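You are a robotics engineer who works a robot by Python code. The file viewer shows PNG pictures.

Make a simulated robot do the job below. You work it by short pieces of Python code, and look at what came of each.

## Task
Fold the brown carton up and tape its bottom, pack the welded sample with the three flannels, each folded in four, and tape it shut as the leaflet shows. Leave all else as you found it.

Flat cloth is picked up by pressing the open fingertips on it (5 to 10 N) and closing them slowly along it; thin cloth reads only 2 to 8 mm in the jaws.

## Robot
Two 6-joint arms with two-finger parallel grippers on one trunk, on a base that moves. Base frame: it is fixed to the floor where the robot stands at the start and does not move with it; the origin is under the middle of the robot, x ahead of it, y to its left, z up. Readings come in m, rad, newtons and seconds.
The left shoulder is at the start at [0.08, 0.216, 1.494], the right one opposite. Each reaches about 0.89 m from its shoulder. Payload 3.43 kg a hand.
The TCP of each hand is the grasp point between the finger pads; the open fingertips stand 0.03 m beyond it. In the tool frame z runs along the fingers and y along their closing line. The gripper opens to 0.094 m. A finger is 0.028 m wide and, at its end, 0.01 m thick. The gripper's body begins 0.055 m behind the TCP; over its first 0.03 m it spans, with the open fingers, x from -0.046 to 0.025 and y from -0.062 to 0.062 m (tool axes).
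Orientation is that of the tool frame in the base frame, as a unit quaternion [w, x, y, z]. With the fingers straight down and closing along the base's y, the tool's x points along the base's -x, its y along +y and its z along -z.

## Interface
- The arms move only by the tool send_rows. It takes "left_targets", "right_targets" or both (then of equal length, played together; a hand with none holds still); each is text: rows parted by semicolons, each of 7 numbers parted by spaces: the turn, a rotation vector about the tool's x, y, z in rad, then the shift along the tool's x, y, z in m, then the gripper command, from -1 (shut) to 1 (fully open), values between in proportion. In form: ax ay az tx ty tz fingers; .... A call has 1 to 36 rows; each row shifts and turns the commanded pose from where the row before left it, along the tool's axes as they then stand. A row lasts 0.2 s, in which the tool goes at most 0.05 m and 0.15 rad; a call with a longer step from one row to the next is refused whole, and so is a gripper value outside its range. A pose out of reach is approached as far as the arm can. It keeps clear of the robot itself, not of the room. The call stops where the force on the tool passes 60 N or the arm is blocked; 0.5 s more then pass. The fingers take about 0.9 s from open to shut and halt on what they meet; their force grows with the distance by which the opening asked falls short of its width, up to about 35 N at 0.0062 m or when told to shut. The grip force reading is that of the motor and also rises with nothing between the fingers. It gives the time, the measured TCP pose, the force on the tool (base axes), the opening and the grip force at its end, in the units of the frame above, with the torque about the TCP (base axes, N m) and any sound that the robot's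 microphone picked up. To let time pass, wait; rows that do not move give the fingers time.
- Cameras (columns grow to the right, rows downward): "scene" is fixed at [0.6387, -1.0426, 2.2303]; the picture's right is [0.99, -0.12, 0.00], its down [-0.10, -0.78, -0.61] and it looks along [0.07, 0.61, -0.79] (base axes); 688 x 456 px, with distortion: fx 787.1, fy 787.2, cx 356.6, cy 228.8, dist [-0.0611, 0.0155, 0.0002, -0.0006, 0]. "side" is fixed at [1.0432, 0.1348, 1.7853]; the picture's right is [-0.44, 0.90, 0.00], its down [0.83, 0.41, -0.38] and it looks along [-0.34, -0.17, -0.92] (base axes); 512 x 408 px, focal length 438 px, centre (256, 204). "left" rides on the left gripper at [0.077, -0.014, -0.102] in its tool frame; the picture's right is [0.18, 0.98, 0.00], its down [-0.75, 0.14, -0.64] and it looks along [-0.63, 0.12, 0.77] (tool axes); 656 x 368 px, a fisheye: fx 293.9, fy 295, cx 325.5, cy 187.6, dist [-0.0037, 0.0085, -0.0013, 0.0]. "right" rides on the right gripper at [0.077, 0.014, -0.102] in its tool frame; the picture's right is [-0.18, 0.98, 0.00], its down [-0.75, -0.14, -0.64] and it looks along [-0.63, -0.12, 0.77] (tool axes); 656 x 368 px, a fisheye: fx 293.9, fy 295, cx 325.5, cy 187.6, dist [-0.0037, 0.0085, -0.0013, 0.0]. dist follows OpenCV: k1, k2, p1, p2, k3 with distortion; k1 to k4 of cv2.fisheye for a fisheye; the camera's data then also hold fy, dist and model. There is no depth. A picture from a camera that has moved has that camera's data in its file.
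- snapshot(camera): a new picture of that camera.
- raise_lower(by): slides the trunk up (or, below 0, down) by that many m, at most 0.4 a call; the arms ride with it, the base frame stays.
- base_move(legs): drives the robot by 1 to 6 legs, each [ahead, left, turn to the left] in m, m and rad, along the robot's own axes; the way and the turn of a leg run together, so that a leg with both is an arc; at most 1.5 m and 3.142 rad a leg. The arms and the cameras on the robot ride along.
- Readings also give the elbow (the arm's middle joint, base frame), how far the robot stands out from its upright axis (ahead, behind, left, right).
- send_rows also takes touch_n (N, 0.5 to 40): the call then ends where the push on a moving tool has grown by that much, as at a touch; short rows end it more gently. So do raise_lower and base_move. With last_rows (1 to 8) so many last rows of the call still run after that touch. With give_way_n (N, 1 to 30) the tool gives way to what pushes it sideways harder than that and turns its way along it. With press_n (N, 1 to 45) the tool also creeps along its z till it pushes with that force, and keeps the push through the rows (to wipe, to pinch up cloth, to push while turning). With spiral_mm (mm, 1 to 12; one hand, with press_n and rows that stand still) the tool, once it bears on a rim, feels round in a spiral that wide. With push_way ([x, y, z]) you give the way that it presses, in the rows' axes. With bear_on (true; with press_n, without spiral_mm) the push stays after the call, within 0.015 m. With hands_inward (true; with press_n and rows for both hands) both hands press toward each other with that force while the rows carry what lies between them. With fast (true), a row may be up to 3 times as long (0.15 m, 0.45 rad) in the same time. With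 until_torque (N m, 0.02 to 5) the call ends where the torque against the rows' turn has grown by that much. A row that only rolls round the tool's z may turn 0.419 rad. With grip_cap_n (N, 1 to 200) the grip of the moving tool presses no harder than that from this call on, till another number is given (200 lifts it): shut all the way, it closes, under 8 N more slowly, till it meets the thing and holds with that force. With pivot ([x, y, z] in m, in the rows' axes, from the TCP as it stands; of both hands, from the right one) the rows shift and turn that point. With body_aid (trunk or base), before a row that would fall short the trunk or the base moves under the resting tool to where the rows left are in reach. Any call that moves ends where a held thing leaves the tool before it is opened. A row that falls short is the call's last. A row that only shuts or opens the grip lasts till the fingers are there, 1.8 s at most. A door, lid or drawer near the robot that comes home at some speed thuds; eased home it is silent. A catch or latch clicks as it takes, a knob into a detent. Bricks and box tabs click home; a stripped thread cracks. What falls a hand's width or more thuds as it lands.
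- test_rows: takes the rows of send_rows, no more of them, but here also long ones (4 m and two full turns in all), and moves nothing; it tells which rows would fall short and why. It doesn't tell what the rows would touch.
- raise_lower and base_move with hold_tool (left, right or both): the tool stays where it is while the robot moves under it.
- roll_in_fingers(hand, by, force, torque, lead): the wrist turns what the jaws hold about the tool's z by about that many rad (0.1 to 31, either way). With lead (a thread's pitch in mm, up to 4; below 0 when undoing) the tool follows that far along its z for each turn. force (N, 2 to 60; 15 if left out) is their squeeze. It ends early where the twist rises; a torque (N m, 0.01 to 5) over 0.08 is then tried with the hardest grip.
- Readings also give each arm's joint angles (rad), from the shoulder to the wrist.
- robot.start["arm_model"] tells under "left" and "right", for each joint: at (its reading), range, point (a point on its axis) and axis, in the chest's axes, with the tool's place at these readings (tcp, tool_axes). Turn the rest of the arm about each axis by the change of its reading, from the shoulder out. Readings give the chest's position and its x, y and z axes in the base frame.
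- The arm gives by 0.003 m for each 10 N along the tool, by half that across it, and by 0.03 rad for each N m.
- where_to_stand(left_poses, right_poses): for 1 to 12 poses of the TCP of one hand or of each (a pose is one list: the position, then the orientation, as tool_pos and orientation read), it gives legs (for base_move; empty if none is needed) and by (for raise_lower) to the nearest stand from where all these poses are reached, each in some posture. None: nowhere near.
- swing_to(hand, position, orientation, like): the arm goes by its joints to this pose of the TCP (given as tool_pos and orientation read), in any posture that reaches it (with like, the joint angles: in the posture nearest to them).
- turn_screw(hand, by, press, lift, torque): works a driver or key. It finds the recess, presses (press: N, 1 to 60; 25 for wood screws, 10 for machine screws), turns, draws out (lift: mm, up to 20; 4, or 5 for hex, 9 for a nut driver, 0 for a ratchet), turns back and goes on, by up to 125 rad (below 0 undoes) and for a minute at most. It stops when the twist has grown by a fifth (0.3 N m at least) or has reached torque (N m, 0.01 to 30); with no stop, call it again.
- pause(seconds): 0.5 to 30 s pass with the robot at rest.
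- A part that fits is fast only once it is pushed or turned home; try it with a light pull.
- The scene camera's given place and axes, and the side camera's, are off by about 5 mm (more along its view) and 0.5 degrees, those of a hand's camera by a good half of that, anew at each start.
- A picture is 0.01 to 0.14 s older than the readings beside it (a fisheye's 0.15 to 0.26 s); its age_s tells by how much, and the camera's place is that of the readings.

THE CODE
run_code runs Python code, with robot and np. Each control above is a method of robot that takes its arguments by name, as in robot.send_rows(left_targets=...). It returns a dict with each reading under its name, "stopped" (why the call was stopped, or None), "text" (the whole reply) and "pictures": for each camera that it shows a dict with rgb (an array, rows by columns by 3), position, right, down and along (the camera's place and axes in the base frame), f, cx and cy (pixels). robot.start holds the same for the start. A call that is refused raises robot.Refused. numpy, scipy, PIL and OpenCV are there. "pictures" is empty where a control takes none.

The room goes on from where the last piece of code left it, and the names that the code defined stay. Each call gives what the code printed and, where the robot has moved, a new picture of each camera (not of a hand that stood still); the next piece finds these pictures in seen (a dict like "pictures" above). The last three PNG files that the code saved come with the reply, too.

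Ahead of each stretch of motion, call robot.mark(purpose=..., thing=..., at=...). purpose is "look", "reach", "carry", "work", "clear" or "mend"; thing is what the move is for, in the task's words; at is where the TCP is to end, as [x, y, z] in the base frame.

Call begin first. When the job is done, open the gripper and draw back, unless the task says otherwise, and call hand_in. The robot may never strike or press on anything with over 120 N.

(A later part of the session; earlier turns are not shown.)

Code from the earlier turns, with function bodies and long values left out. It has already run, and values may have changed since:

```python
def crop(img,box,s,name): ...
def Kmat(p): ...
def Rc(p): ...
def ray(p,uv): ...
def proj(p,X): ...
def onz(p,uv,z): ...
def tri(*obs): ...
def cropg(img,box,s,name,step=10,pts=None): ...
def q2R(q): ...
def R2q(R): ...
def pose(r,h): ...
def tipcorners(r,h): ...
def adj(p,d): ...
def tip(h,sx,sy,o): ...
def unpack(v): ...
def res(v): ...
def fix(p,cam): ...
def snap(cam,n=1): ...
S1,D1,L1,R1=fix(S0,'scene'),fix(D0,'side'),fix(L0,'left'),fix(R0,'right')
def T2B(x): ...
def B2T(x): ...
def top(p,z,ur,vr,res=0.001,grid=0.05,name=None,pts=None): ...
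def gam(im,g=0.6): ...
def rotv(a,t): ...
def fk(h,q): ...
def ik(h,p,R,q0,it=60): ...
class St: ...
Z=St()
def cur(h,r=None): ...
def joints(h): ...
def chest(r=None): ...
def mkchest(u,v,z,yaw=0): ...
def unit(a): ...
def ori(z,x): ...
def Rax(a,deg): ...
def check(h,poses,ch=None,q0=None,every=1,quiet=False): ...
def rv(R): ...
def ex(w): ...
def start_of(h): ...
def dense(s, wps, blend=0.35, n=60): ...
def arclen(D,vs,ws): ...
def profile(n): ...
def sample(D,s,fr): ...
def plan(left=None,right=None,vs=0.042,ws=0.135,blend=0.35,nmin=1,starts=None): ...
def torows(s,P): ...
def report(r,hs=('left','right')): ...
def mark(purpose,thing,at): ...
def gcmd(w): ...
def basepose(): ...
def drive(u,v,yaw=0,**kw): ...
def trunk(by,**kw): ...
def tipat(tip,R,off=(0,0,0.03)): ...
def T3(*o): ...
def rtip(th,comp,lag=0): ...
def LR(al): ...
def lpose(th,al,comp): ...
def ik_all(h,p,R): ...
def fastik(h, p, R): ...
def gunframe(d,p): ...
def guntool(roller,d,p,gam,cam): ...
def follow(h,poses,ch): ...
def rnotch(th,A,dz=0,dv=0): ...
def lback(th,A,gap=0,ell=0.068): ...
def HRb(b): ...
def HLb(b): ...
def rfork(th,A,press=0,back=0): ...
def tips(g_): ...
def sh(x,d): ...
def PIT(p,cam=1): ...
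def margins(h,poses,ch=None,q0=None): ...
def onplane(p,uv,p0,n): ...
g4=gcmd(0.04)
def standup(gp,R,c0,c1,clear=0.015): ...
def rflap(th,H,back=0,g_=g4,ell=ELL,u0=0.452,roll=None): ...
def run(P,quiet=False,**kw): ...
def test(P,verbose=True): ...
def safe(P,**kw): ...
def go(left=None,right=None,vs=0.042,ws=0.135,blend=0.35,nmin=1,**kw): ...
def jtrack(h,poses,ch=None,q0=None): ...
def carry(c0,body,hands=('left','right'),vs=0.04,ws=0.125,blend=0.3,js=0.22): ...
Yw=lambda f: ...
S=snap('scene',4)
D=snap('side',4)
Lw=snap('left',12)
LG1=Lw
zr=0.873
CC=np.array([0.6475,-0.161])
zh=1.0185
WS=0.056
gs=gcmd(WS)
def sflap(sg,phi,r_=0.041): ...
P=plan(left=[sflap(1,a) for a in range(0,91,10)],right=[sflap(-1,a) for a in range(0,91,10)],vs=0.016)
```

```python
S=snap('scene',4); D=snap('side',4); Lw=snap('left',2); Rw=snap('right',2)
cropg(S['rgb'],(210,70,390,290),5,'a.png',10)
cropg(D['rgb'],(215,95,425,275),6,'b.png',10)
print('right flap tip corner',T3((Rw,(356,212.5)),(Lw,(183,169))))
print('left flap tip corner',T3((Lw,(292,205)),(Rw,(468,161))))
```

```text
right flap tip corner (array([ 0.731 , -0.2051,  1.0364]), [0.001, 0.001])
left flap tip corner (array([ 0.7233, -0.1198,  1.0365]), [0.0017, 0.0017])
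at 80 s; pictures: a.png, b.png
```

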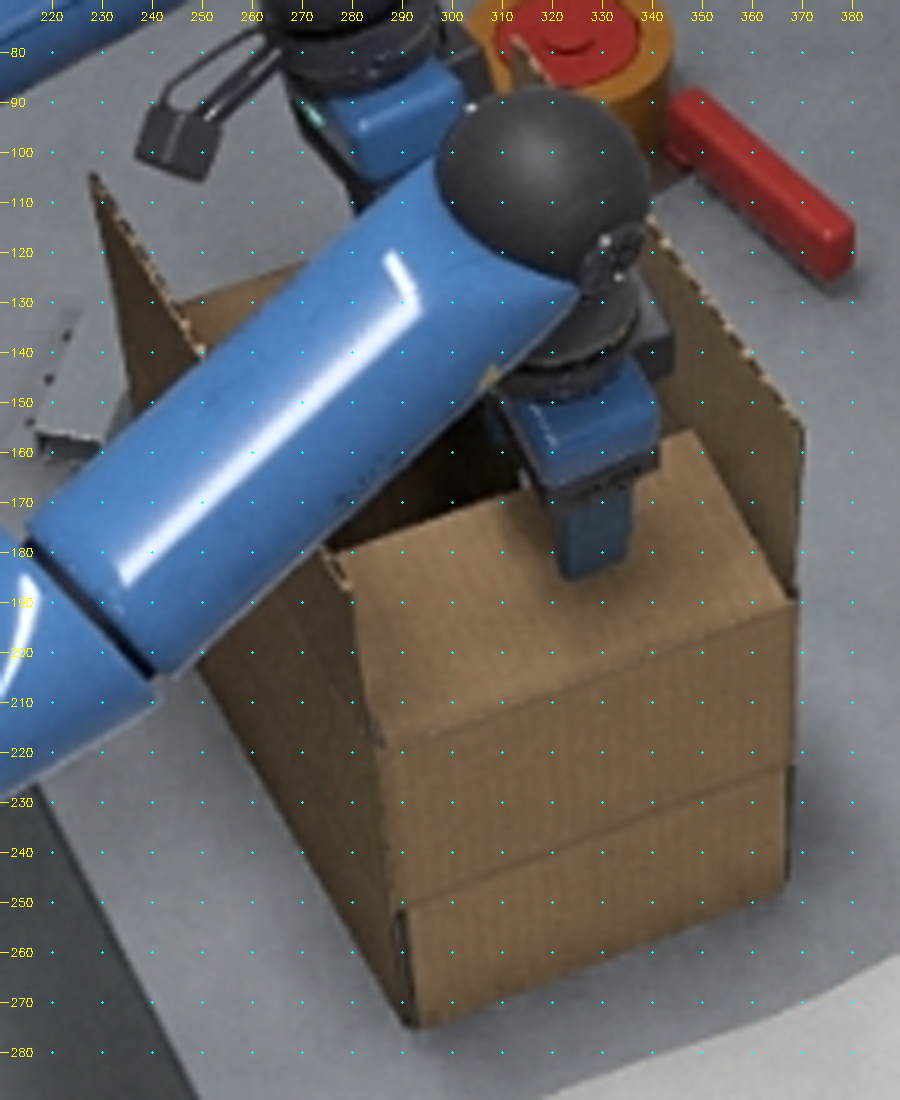

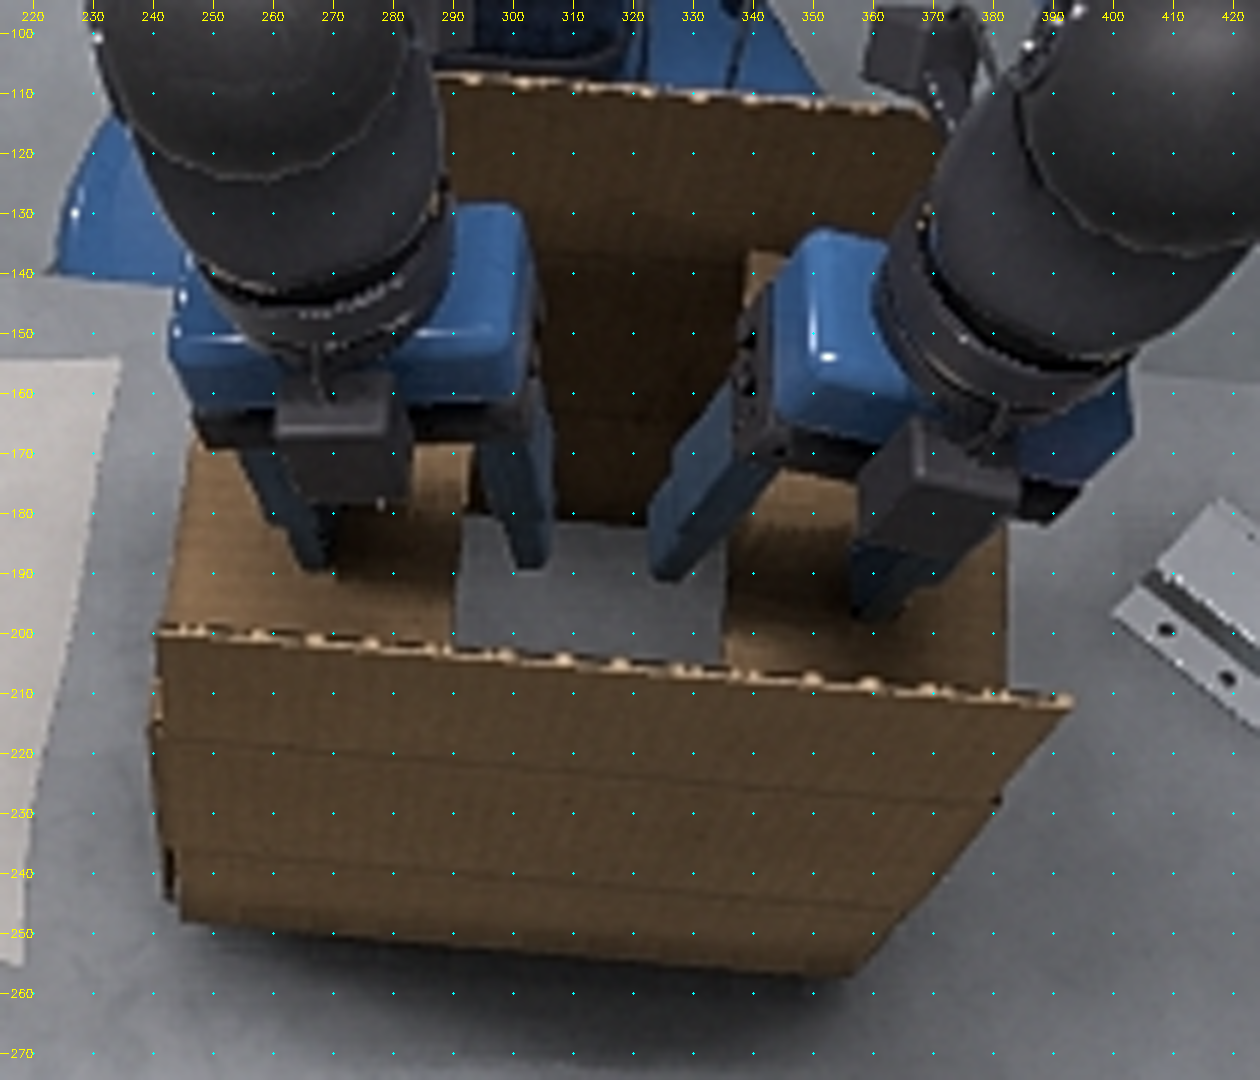

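```python
for h,sg in(('left',1),('right',-1)):
    p,R=cur(h); c=p+R@[0,sg*(WS/2+0.006),0.025]-[0,CC[1]+sg*0.13,zh]; print(h,c,np.hypot(c[1],c[2]))
P=plan(left=[sflap(1,a,0.039) for a in range(100,131,10)],right=[sflap(-1,a,0.039) for a in range(100,131,10)],vs=0.005)
r=safe(P,touch_n=9)
```

```text
left [ 0.67   -0.0439  0.014 ] 0.04607376457493196
right [0.6689 0.0432 0.014 ] 0.04544399150361969
t=82.4 stopped=None
 l p=[ 0.6684 -0.1012  1.0321] F=[0.3 0.4 5.9] T=[ 0.27 -0.1   0.18] gap=0.0560 fg=0.3 q=[-0.19  0.61  1.23  0.14 -1.74  0.24] dev=[-0.2 -0.3  4.3] 0.004
 r p=[ 0.6681 -0.2209  1.031 ] F=[-1.1 -0.2  7.1] T=[-0.3  -0.08  0.05] gap=0.0565 fg=0.0 q=[-0.26  0.65  1.16  0.13 -1.71  0.27] dev=[-0.5  0.3  3.2] 0.005
 left joints allow a turn about the tool's z of: [3.142, -2.618] | right joints allow a turn about the tool's z of: [2.618, -3.142] | stops so far: 1, the hardest at 66 N
at 82 s; pictures: scene, right, left, side
```

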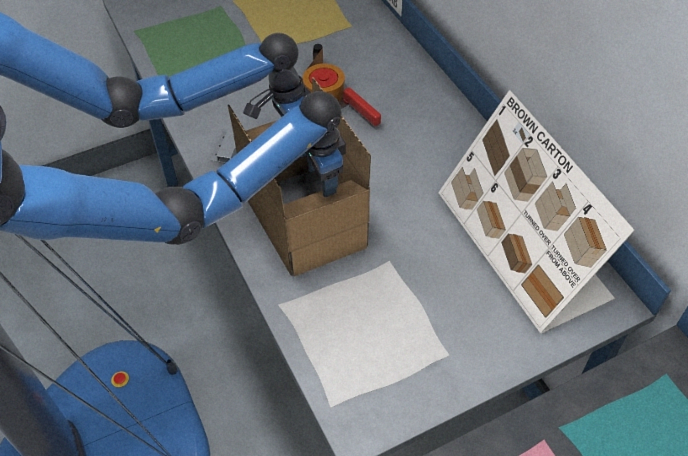

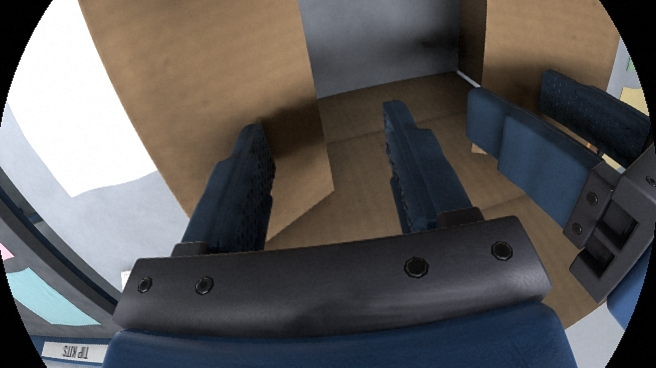

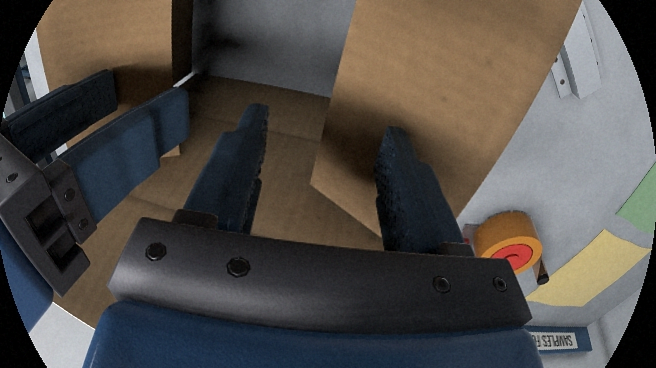

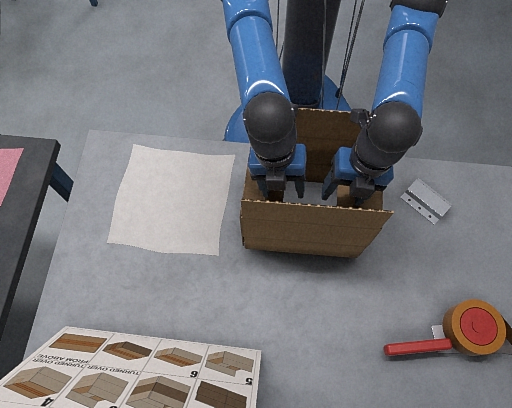

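```python
Lw=snap('left',2); Rw=snap('right',2)
print('right flap tip corner',T3((Rw,(333.5,189)),(Lw,(180,154))))
print('left flap tip corner',T3((Lw,(310,183)),(Rw,(471,151))))
Z.r=robot.pause(seconds=2); report(Z.r)
mark('clear','short flaps of the brown carton',sflap(-1,60)[0]+[0,-0.03,0.05])
W={h:[sflap(sg,a,0.039) for a in(115,100,85,70)]+[sh(sflap(sg,55,0.039),[0,sg*0.015,0.035])] for h,sg in(('left',1),('right',-1))}
r=go(**W,vs=0.022)
```

```text
right flap tip corner (array([ 0.7353, -0.2176,  0.9692]), [0.0001, 0.0001])
left flap tip corner (array([ 0.7279, -0.1102,  0.9731]), [0.0002, 0.0002])
t=84.4 stopped=None
 l p=[ 0.6683 -0.101   1.0318] F=[0.5 0.4 5.4] T=[ 0.24 -0.1   0.16] gap=0.0560 fg=0.4 q=[-0.19  0.61  1.23  0.14 -1.74  0.24] dev=[-0.2 -0.2  4. ] 0.003
 r p=[ 0.668  -0.2208  1.0308] F=[-1.4 -0.   6.7] T=[-0.28 -0.1  -0.02] gap=0.0565 fg=0.1 q=[-0.26  0.65  1.16  0.13 -1.71  0.27] dev=[-0.5  0.4  3. ] 0.007
 stops so far: 1, the hardest at 66 N
t=86.3 stopped=None
 l p=[ 0.6659 -0.0748  1.1186] F=[-0.5 -0.7  0.7] T=[ 0.09 -0.07  0.1 ] gap=0.0560 fg=0.1 q=[-0.13  0.6   1.51  0.19 -1.93  0.25] dev=[-0.6 -0.3  0.5] 0.005
 r p=[ 0.666  -0.2477  1.1184] F=[-1.   1.  -1.5] T=[ 0.01 -0.13 -0.08] gap=0.0565 fg=0.0 q=[-0.2   0.63  1.46  0.19 -1.91  0.27] dev=[-0.4 -0.2  0.3] 0.006
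 left joints allow a turn about the tool's z of: [3.142, -2.618] | right joints allow a turn about the tool's z of: [2.618, -3.142] | stops so far: 1, the hardest at 66 N
at 86 s; pictures: scene, right, left, side
```

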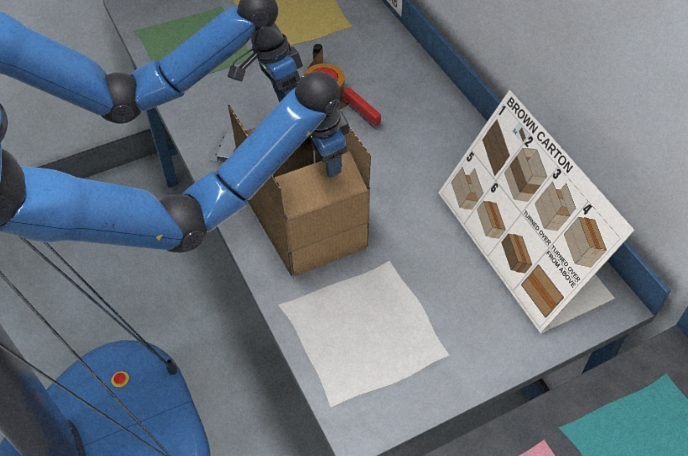

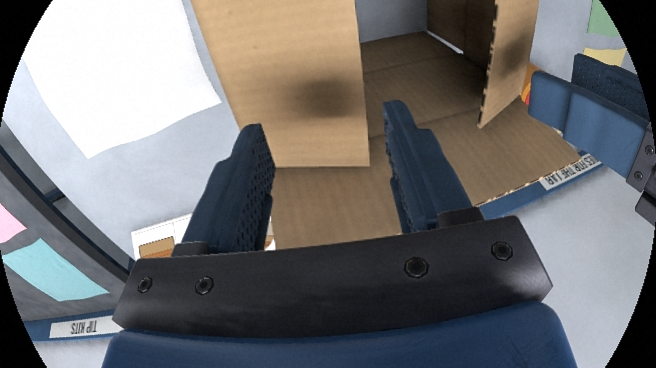

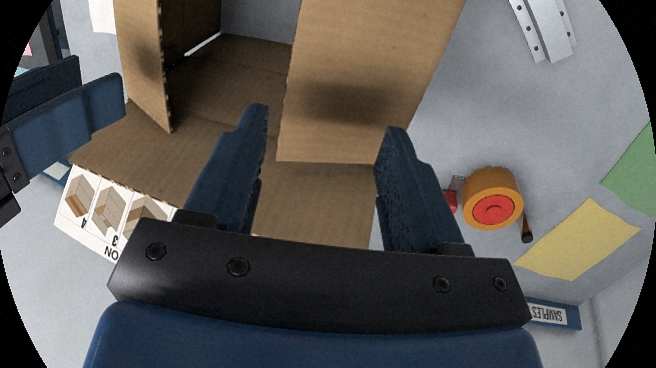

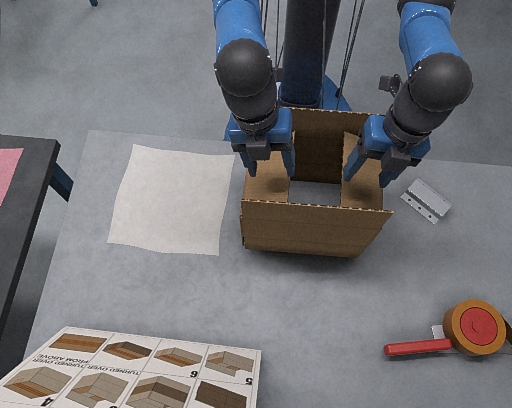

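```python
S=snap('scene',4); D=snap('side',4); Lw=snap('left',2); Rw=snap('right',2)
print('right flap tip corner',T3((Rw,(369,165.5)),(Lw,(170,131.5))))
print('left flap tip corner',T3((Lw,(276,161)),(Rw,(480,127))))
cropg(S['rgb'],(210,70,390,290),5,'a.png',10)
cropg(D['rgb'],(215,95,425,275),6,'b.png',10)
```

```text
right flap tip corner (array([ 0.7333, -0.2116,  1.054 ]), [0.0008, 0.0008])
left flap tip corner (array([ 0.7274, -0.1143,  1.0557]), [0.0007, 0.0007])
at 86 s; pictures: a.png, b.png
```

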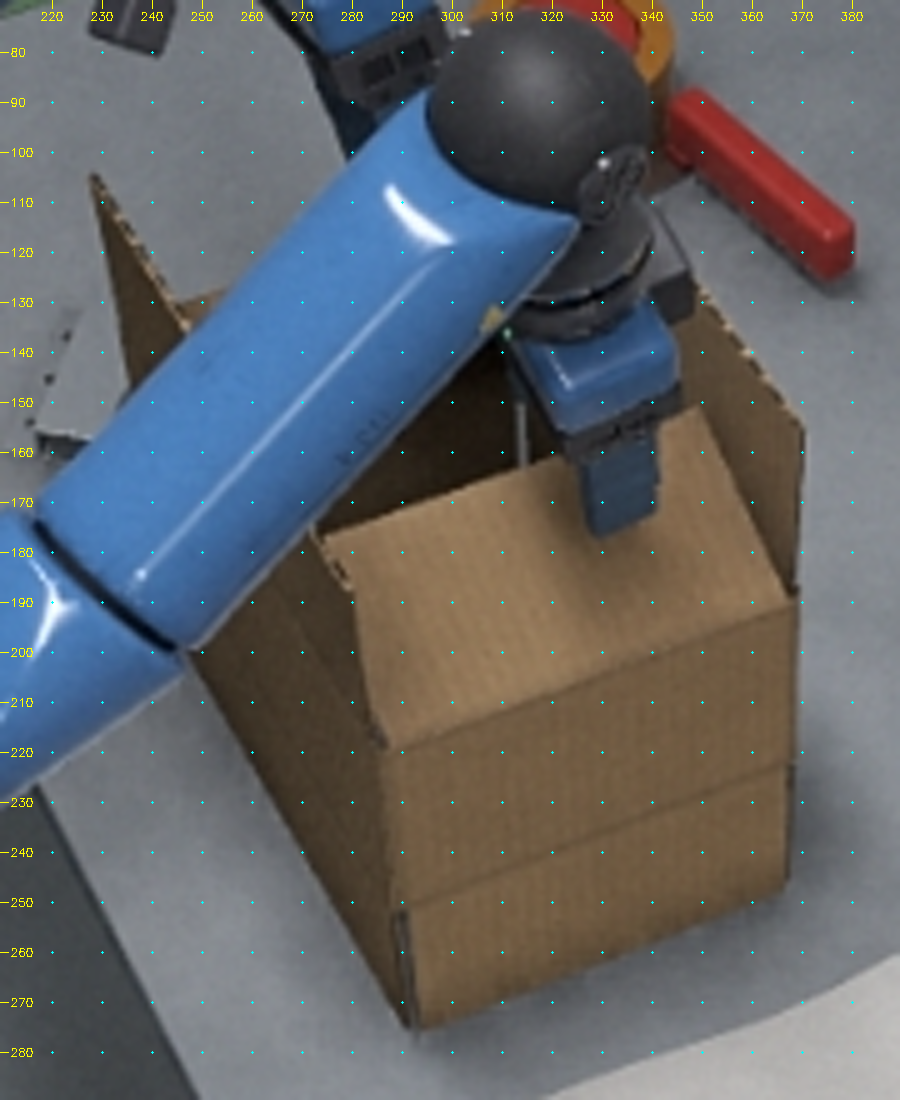

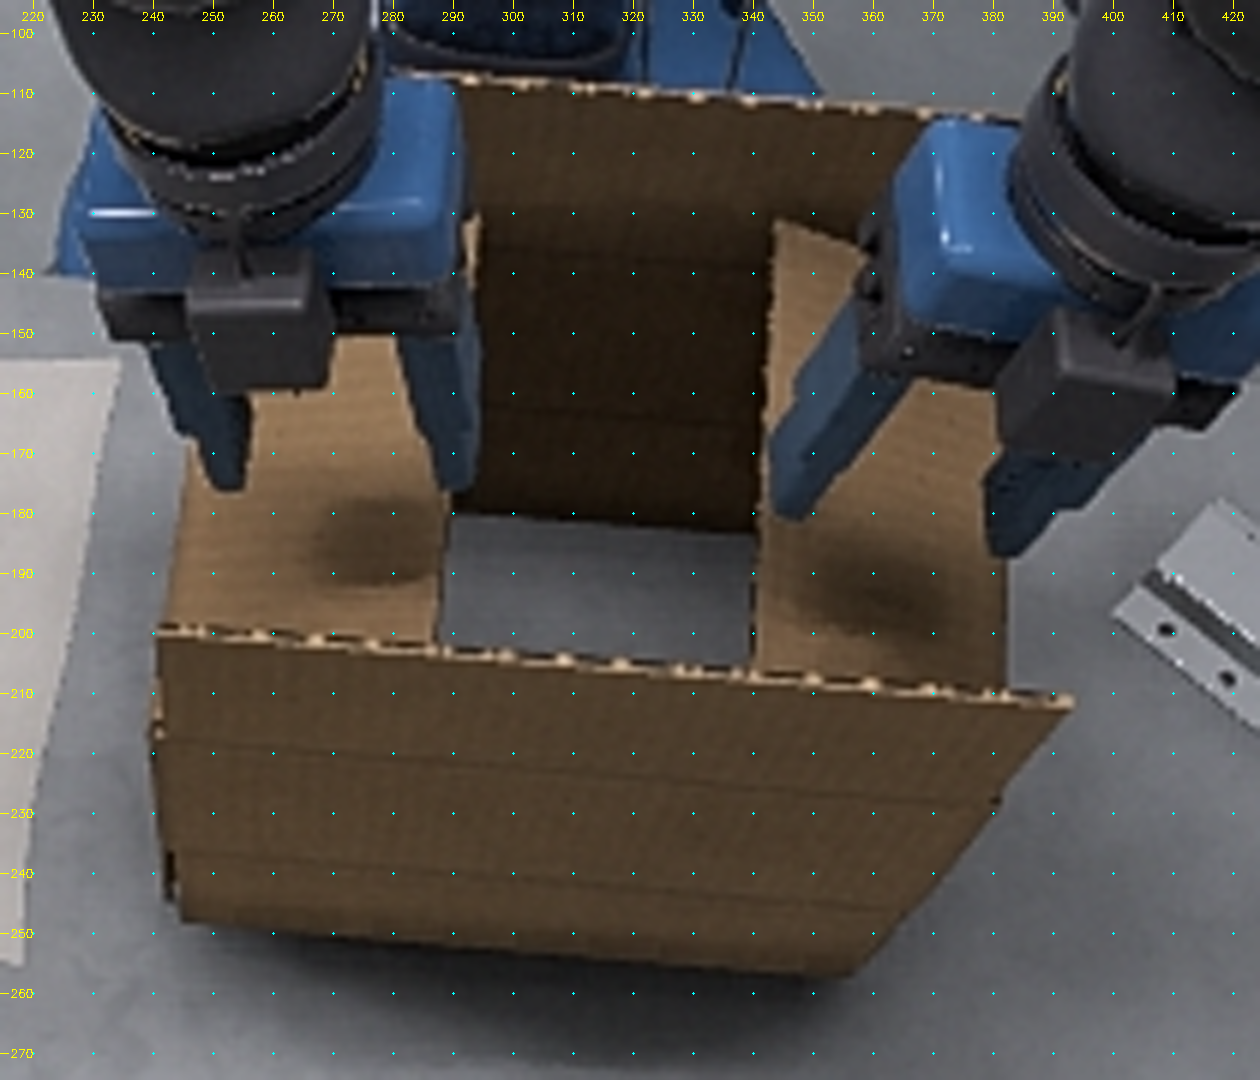

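```python
mark('work','short flaps of the brown carton',sflap(-1,150)[0])
W={h:[sflap(sg,a,0.040) for a in(68,85,100,115,128)] for h,sg in(('left',1),('right',-1))}
r=go(**W,vs=0.022,quiet=True)
W={h:[sflap(sg,a,0.040) for a in(136,144,152)] for h,sg in(('left',1),('right',-1))}
r=go(**W,vs=0.003,touch_n=6)
Lw=snap('left',2); Rw=snap('right',2)
cropg(Lw['rgb'],(130,60,430,260),4,'a.png',10); cropg(Rw['rgb'],(230,60,530,260),4,'b.png',10)
```

```text
t=90.7 stopped=None
 l p=[ 0.6686 -0.0922  1.0154] F=[ 1.7 -2.1  3.8] T=[ 0.21 -0.09  0.06] gap=0.0558 fg=0.1 q=[-0.18  0.6   1.19  0.13 -1.71  0.22] dev=[-0.1 -1.   2.5] 0.003
 r p=[ 0.6681 -0.2306  1.0146] F=[-1.9  1.5  4.4] T=[-0.14  0.32 -0.06] gap=0.0562 fg=0.0 q=[-0.25  0.64  1.12  0.12 -1.68  0.25] dev=[-0.6  0.3  1.7] 0.003
 left joints allow a turn about the tool's z of: [3.142, -2.793] | right joints allow a turn about the tool's z of: [2.618, -3.142] | stops so far: 1, the hardest at 66 N
at 91 s; pictures: scene, right, left, side, a.png, b.png
```

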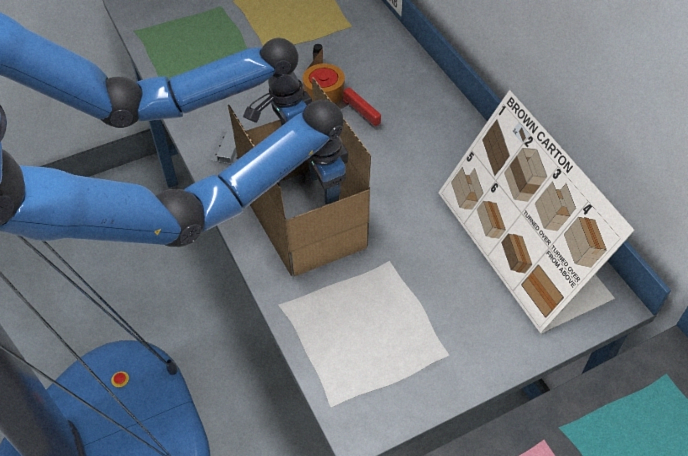

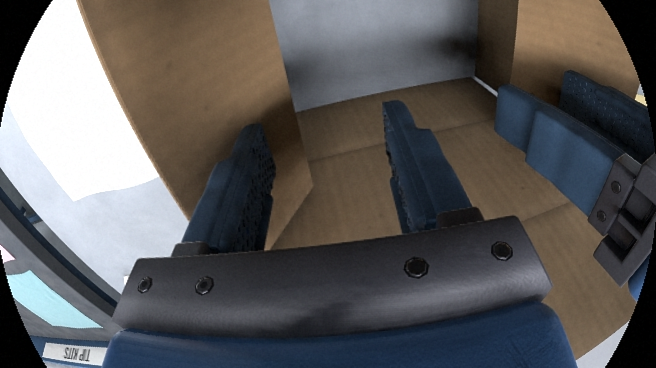

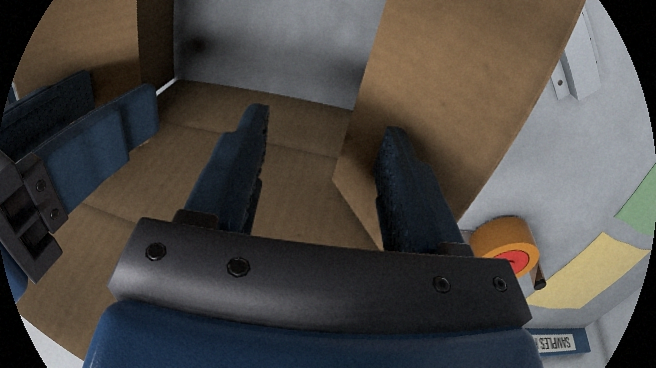

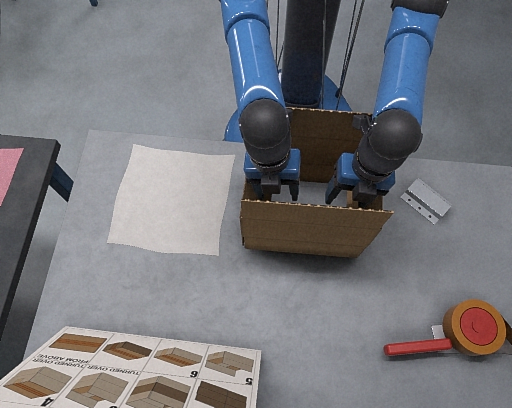

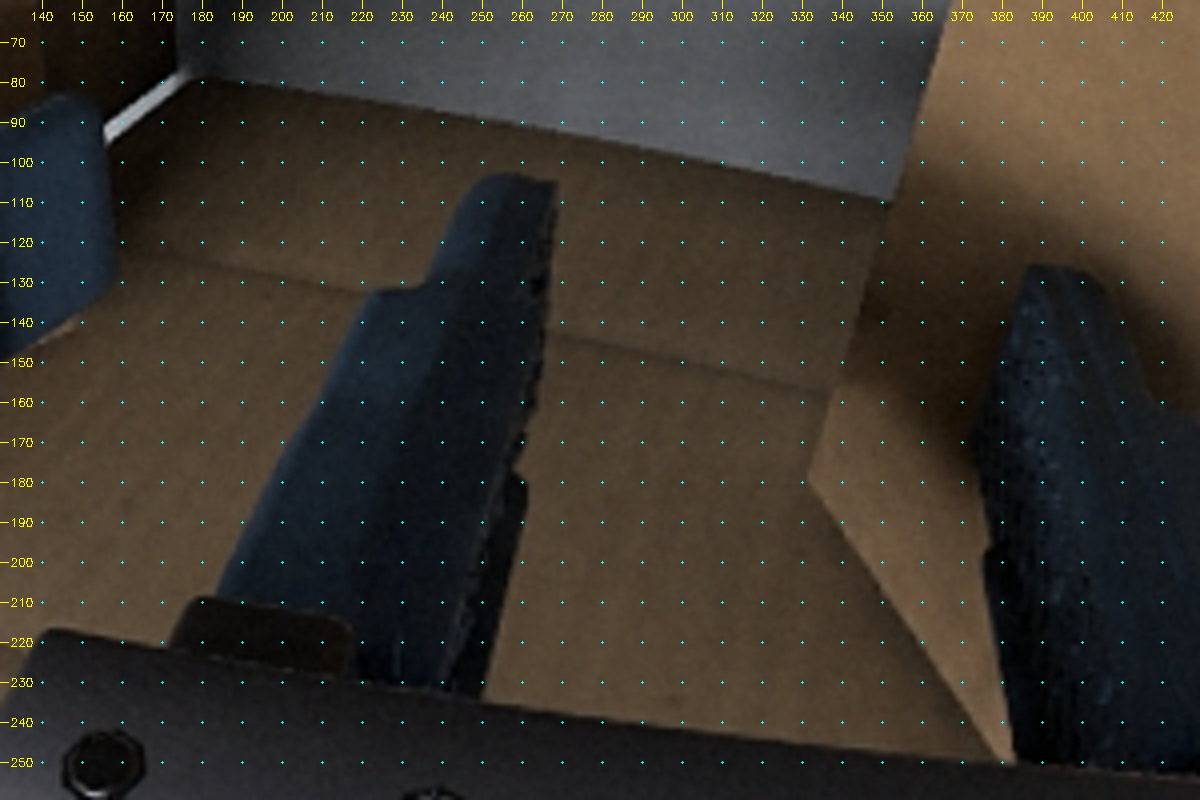

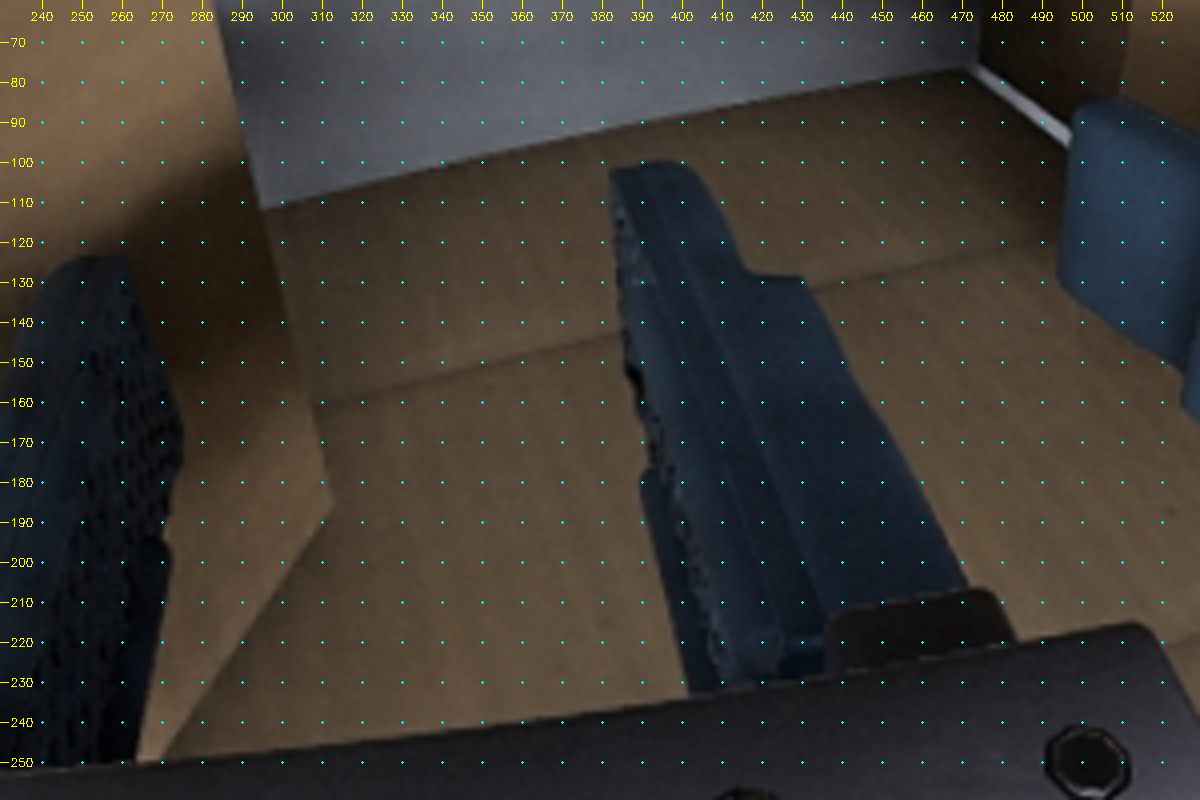

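```python
print(onplane(Lw,(331.5,179.5),[0.728,0,0],[1,0,0]),onplane(Rw,(312.5,185),[0.735,0,0],[1,0,0]))
RF=Rax('z',-90)@PIT(58)   # left hand on the far flap, leaning to the left
gp=tipat([0.7425,-0.163,1.070],RF)
Wl=[sflap(1,a,0.040) for a in(135,115,95,75)]+[(np.array([0.675,-0.07,1.165]),Rax('z',-12)@PIT(70),g4),(np.array([0.735,-0.12,1.185]),Rax('z',-80)@PIT(58)),(gp+[0,0.008,0.055],RF)]
Wr=[sflap(-1,a,0.040) for a in(135,115,95,75)]+[(np.array([0.66,-0.265,1.16]),PIT(70)),(np.array([0.60,-0.36,1.18]),PIT(58),g4)]
P1=plan(left=Wl[:4],right=Wr[:4],vs=0.022)
P2=plan(left=Wl[4:],right=Wr[4:],starts={h:P1[h][-1] for h in P1})
P={h:P1[h]+P2[h] for h in P1}
for h in P: print(margins(h,P[h]))
mark('reach','long flap of the brown carton',gp)
r=safe(P)
S=snap('scene',3); D=snap('side',3)
cropg(S['rgb'],(210,70,390,290),5,'a.png',10)
cropg(D['rgb'],(215,95,425,275),6,'b.png',10)
```

```text
[ 0.728  -0.0857  0.9462] [ 0.735  -0.2423  0.9425]
mar [1.68 1.21 0.84 2.3  0.1  1.67]  min|q6| 1.72 maxdq 0.14 Dmax 0.648 end [-0.1   0.95  0.87  0.56 -1.72 -1.34]
mar [1.61 1.49 0.45 2.63 0.08 2.72]  min|q6| 1.69 maxdq 0.09 Dmax 0.616 end [-0.09  0.34  2.11 -0.04 -1.9   0.05]
t=95.0 stopped=None
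 l p=[ 0.7422 -0.1401  1.1506] F=[-0.4  0.1  0.3] T=[-0.15  0.03  0.18] gap=0.0410 fg=0.1 q=[-0.1   0.95  0.89  0.56 -1.73 -1.33] dev=[-0.3 -1.   0.2] 0.004
 r p=[ 0.5998 -0.3597  1.1802] F=[-0.3  0.5 -1.4] T=[-0.06 -0.11  0.08] gap=0.0405 fg=0.1 q=[-0.09  0.34  2.12 -0.04 -1.9   0.05] dev=[-0.2  0.3  0.2] 0.002
 left joints allow a turn about the tool's z of: [1.571, -4.189] | right joints allow a turn about the tool's z of: [2.967, -2.967] | stops so far: 1, the hardest at 66 N
at 95 s; pictures: scene, right, left, side, a.png, b.png
```

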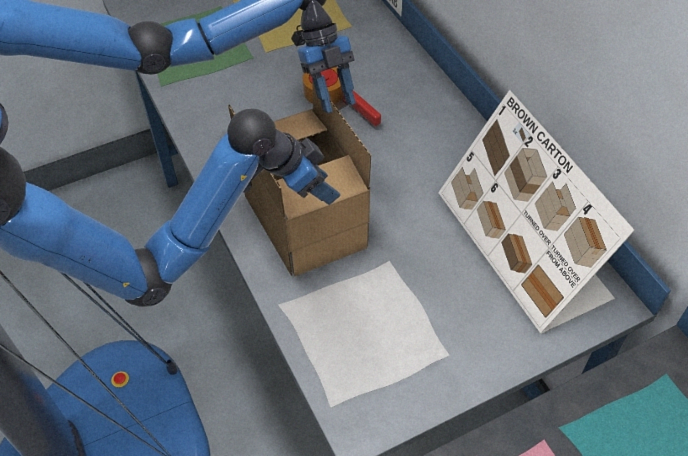

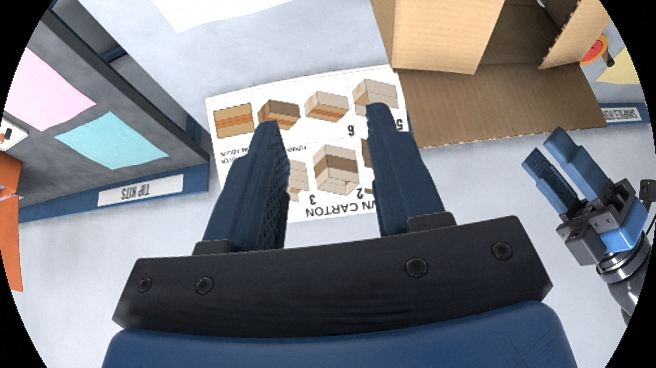

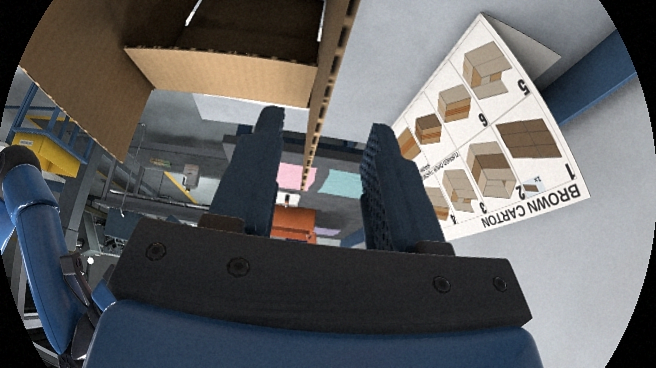

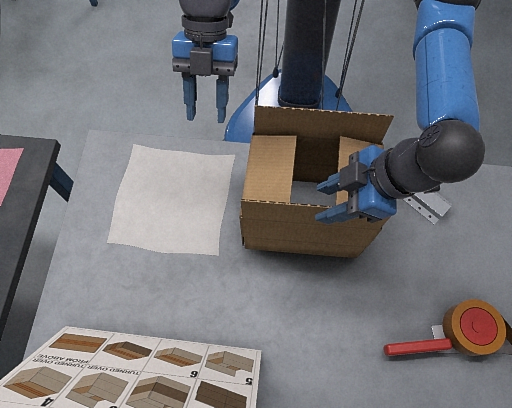

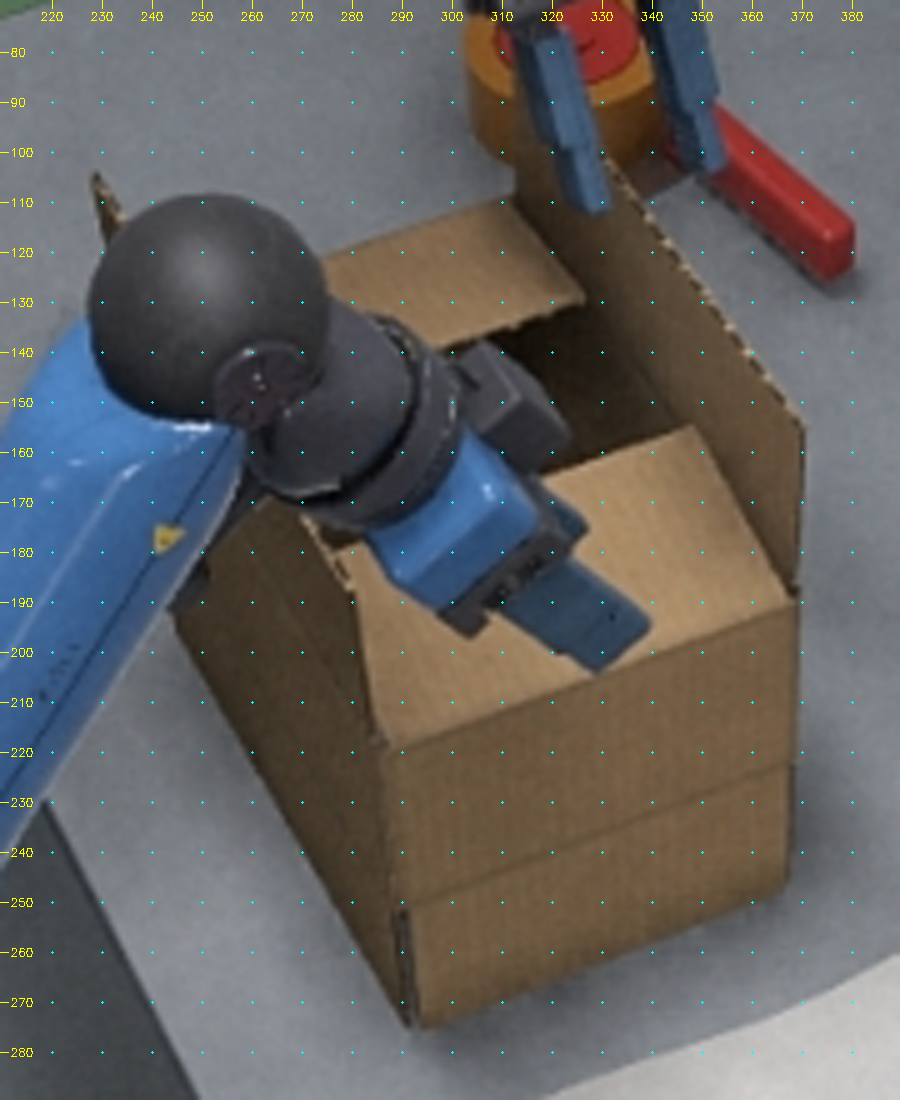

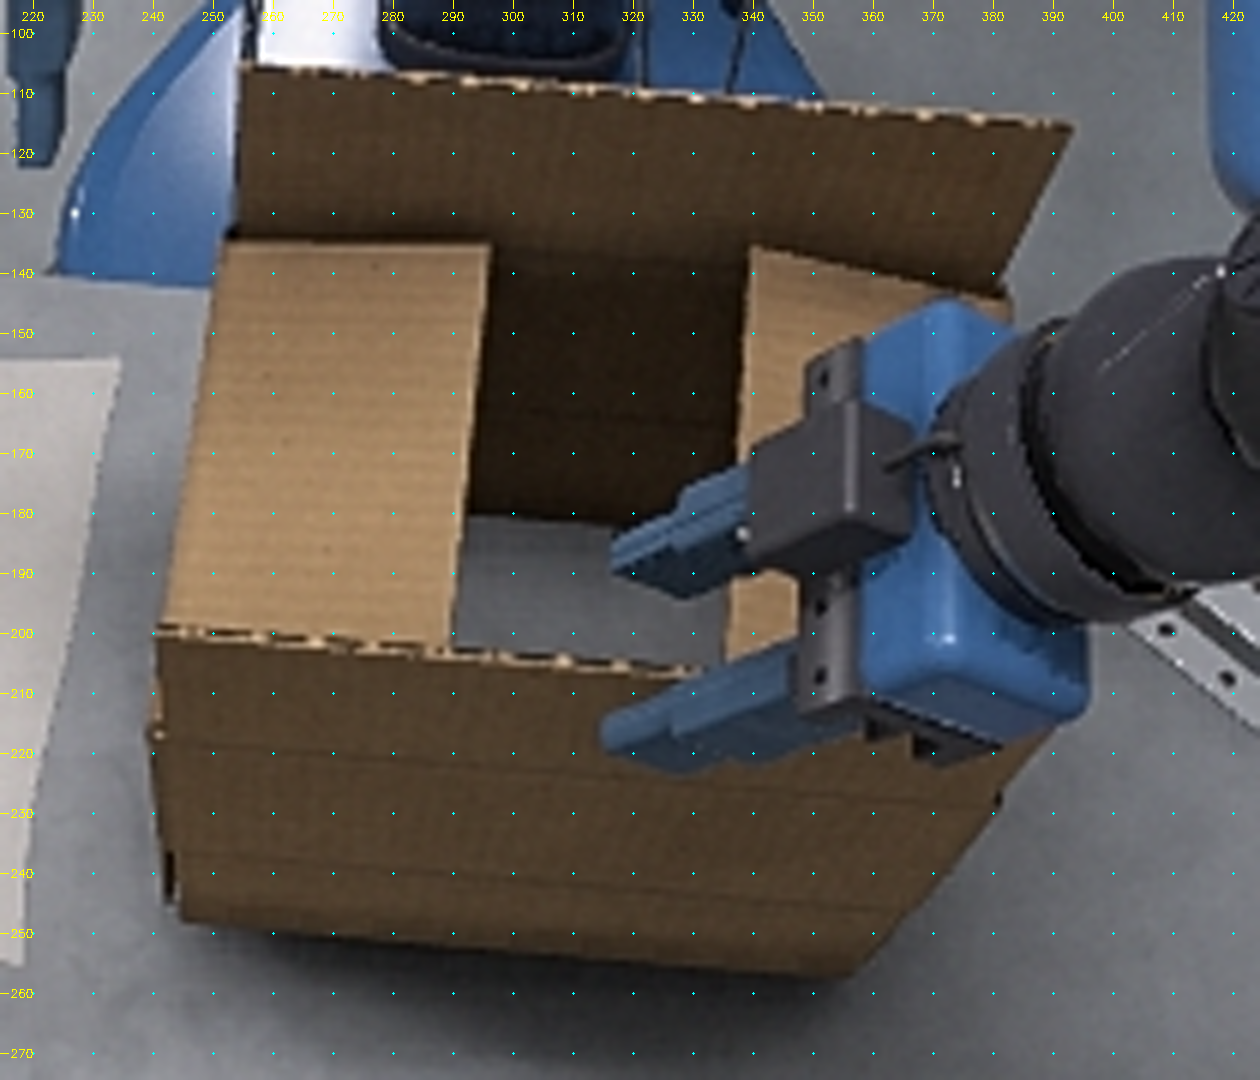

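```python
print(B2T(onz(D,[(241,199.3),(393,211.5),(254.5,105.3),(393.5,115.5)],1.112)),B2T(onz(D,[(244.5,248),(356.5,257.5)],0.821)))
gp=tipat([0.7425,-0.163,1.072],RF)
P=plan(left=[(gp,RF,gcmd(0.03))],vs=0.03); P['left'].append((gp,RF,-1)); r=safe(P)
c0=np.array([0.647,-0.162,0.966])
P,B=carry(c0,[(c0+np.array([-0.005,0.002,0])*a/89.2,Rax('z',a)) for a in np.linspace(0,89.2,10)[1:]],hands=('left',),ws=0.11); print(margins('left',P['left']))
mark('work','brown carton',P['left'][-1][0])
r=safe(P)
S=snap('scene',3); D=snap('side',3)
cropg(S['rgb'],(200,70,400,310),4.5,'a.png',10)
cropg(D['rgb'],(215,75,425,290),5,'b.png',10)
```

```text
[[ 0.7424 -0.2889  1.112 ]
 [ 0.7392 -0.0371  1.112 ]
 [ 0.5542 -0.2853  1.112 ]
 [ 0.5511 -0.0326  1.112 ]] [[ 0.7399 -0.2903  0.821 ]
 [ 0.7369 -0.0354  0.821 ]]
t=96.7 stopped=None
 l p=[ 0.7421 -0.1473  1.0973] F=[-0.3  0.  -0.3] T=[ 0.05 -0.01  0.06] gap=0.0070 fg=34.9 q=[-0.11  0.93  0.74  0.55 -1.59 -1.41] dev=[-0.4 -0.2 -0.1] 0.004
 left joints allow a turn about the tool's z of: [1.571, -4.363] | stops so far: 1, the hardest at 66 N
mar [1.63 1.26 0.68 2.31 0.38 1.64]  min|q6| 1.57 maxdq 0.13 Dmax 0.656 end [-0.24  0.28  1.89 -0.13 -1.62  0.2 ]
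t=100.1 stopped=None
 l p=[ 0.6282 -0.064   1.0974] F=[-1.  -0.6  1.8] T=[ 0.17 -0.2   0.08] gap=0.0070 fg=35.0 q=[-0.24  0.28  1.89 -0.13 -1.62  0.2 ] dev=[-0.3  0.3 -0. ] 0.002
 left joints allow a turn about the tool's z of: [3.142, -2.793] | stops so far: 1, the hardest at 66 N
at 100 s; pictures: scene, left, side, a.png, b.png
```

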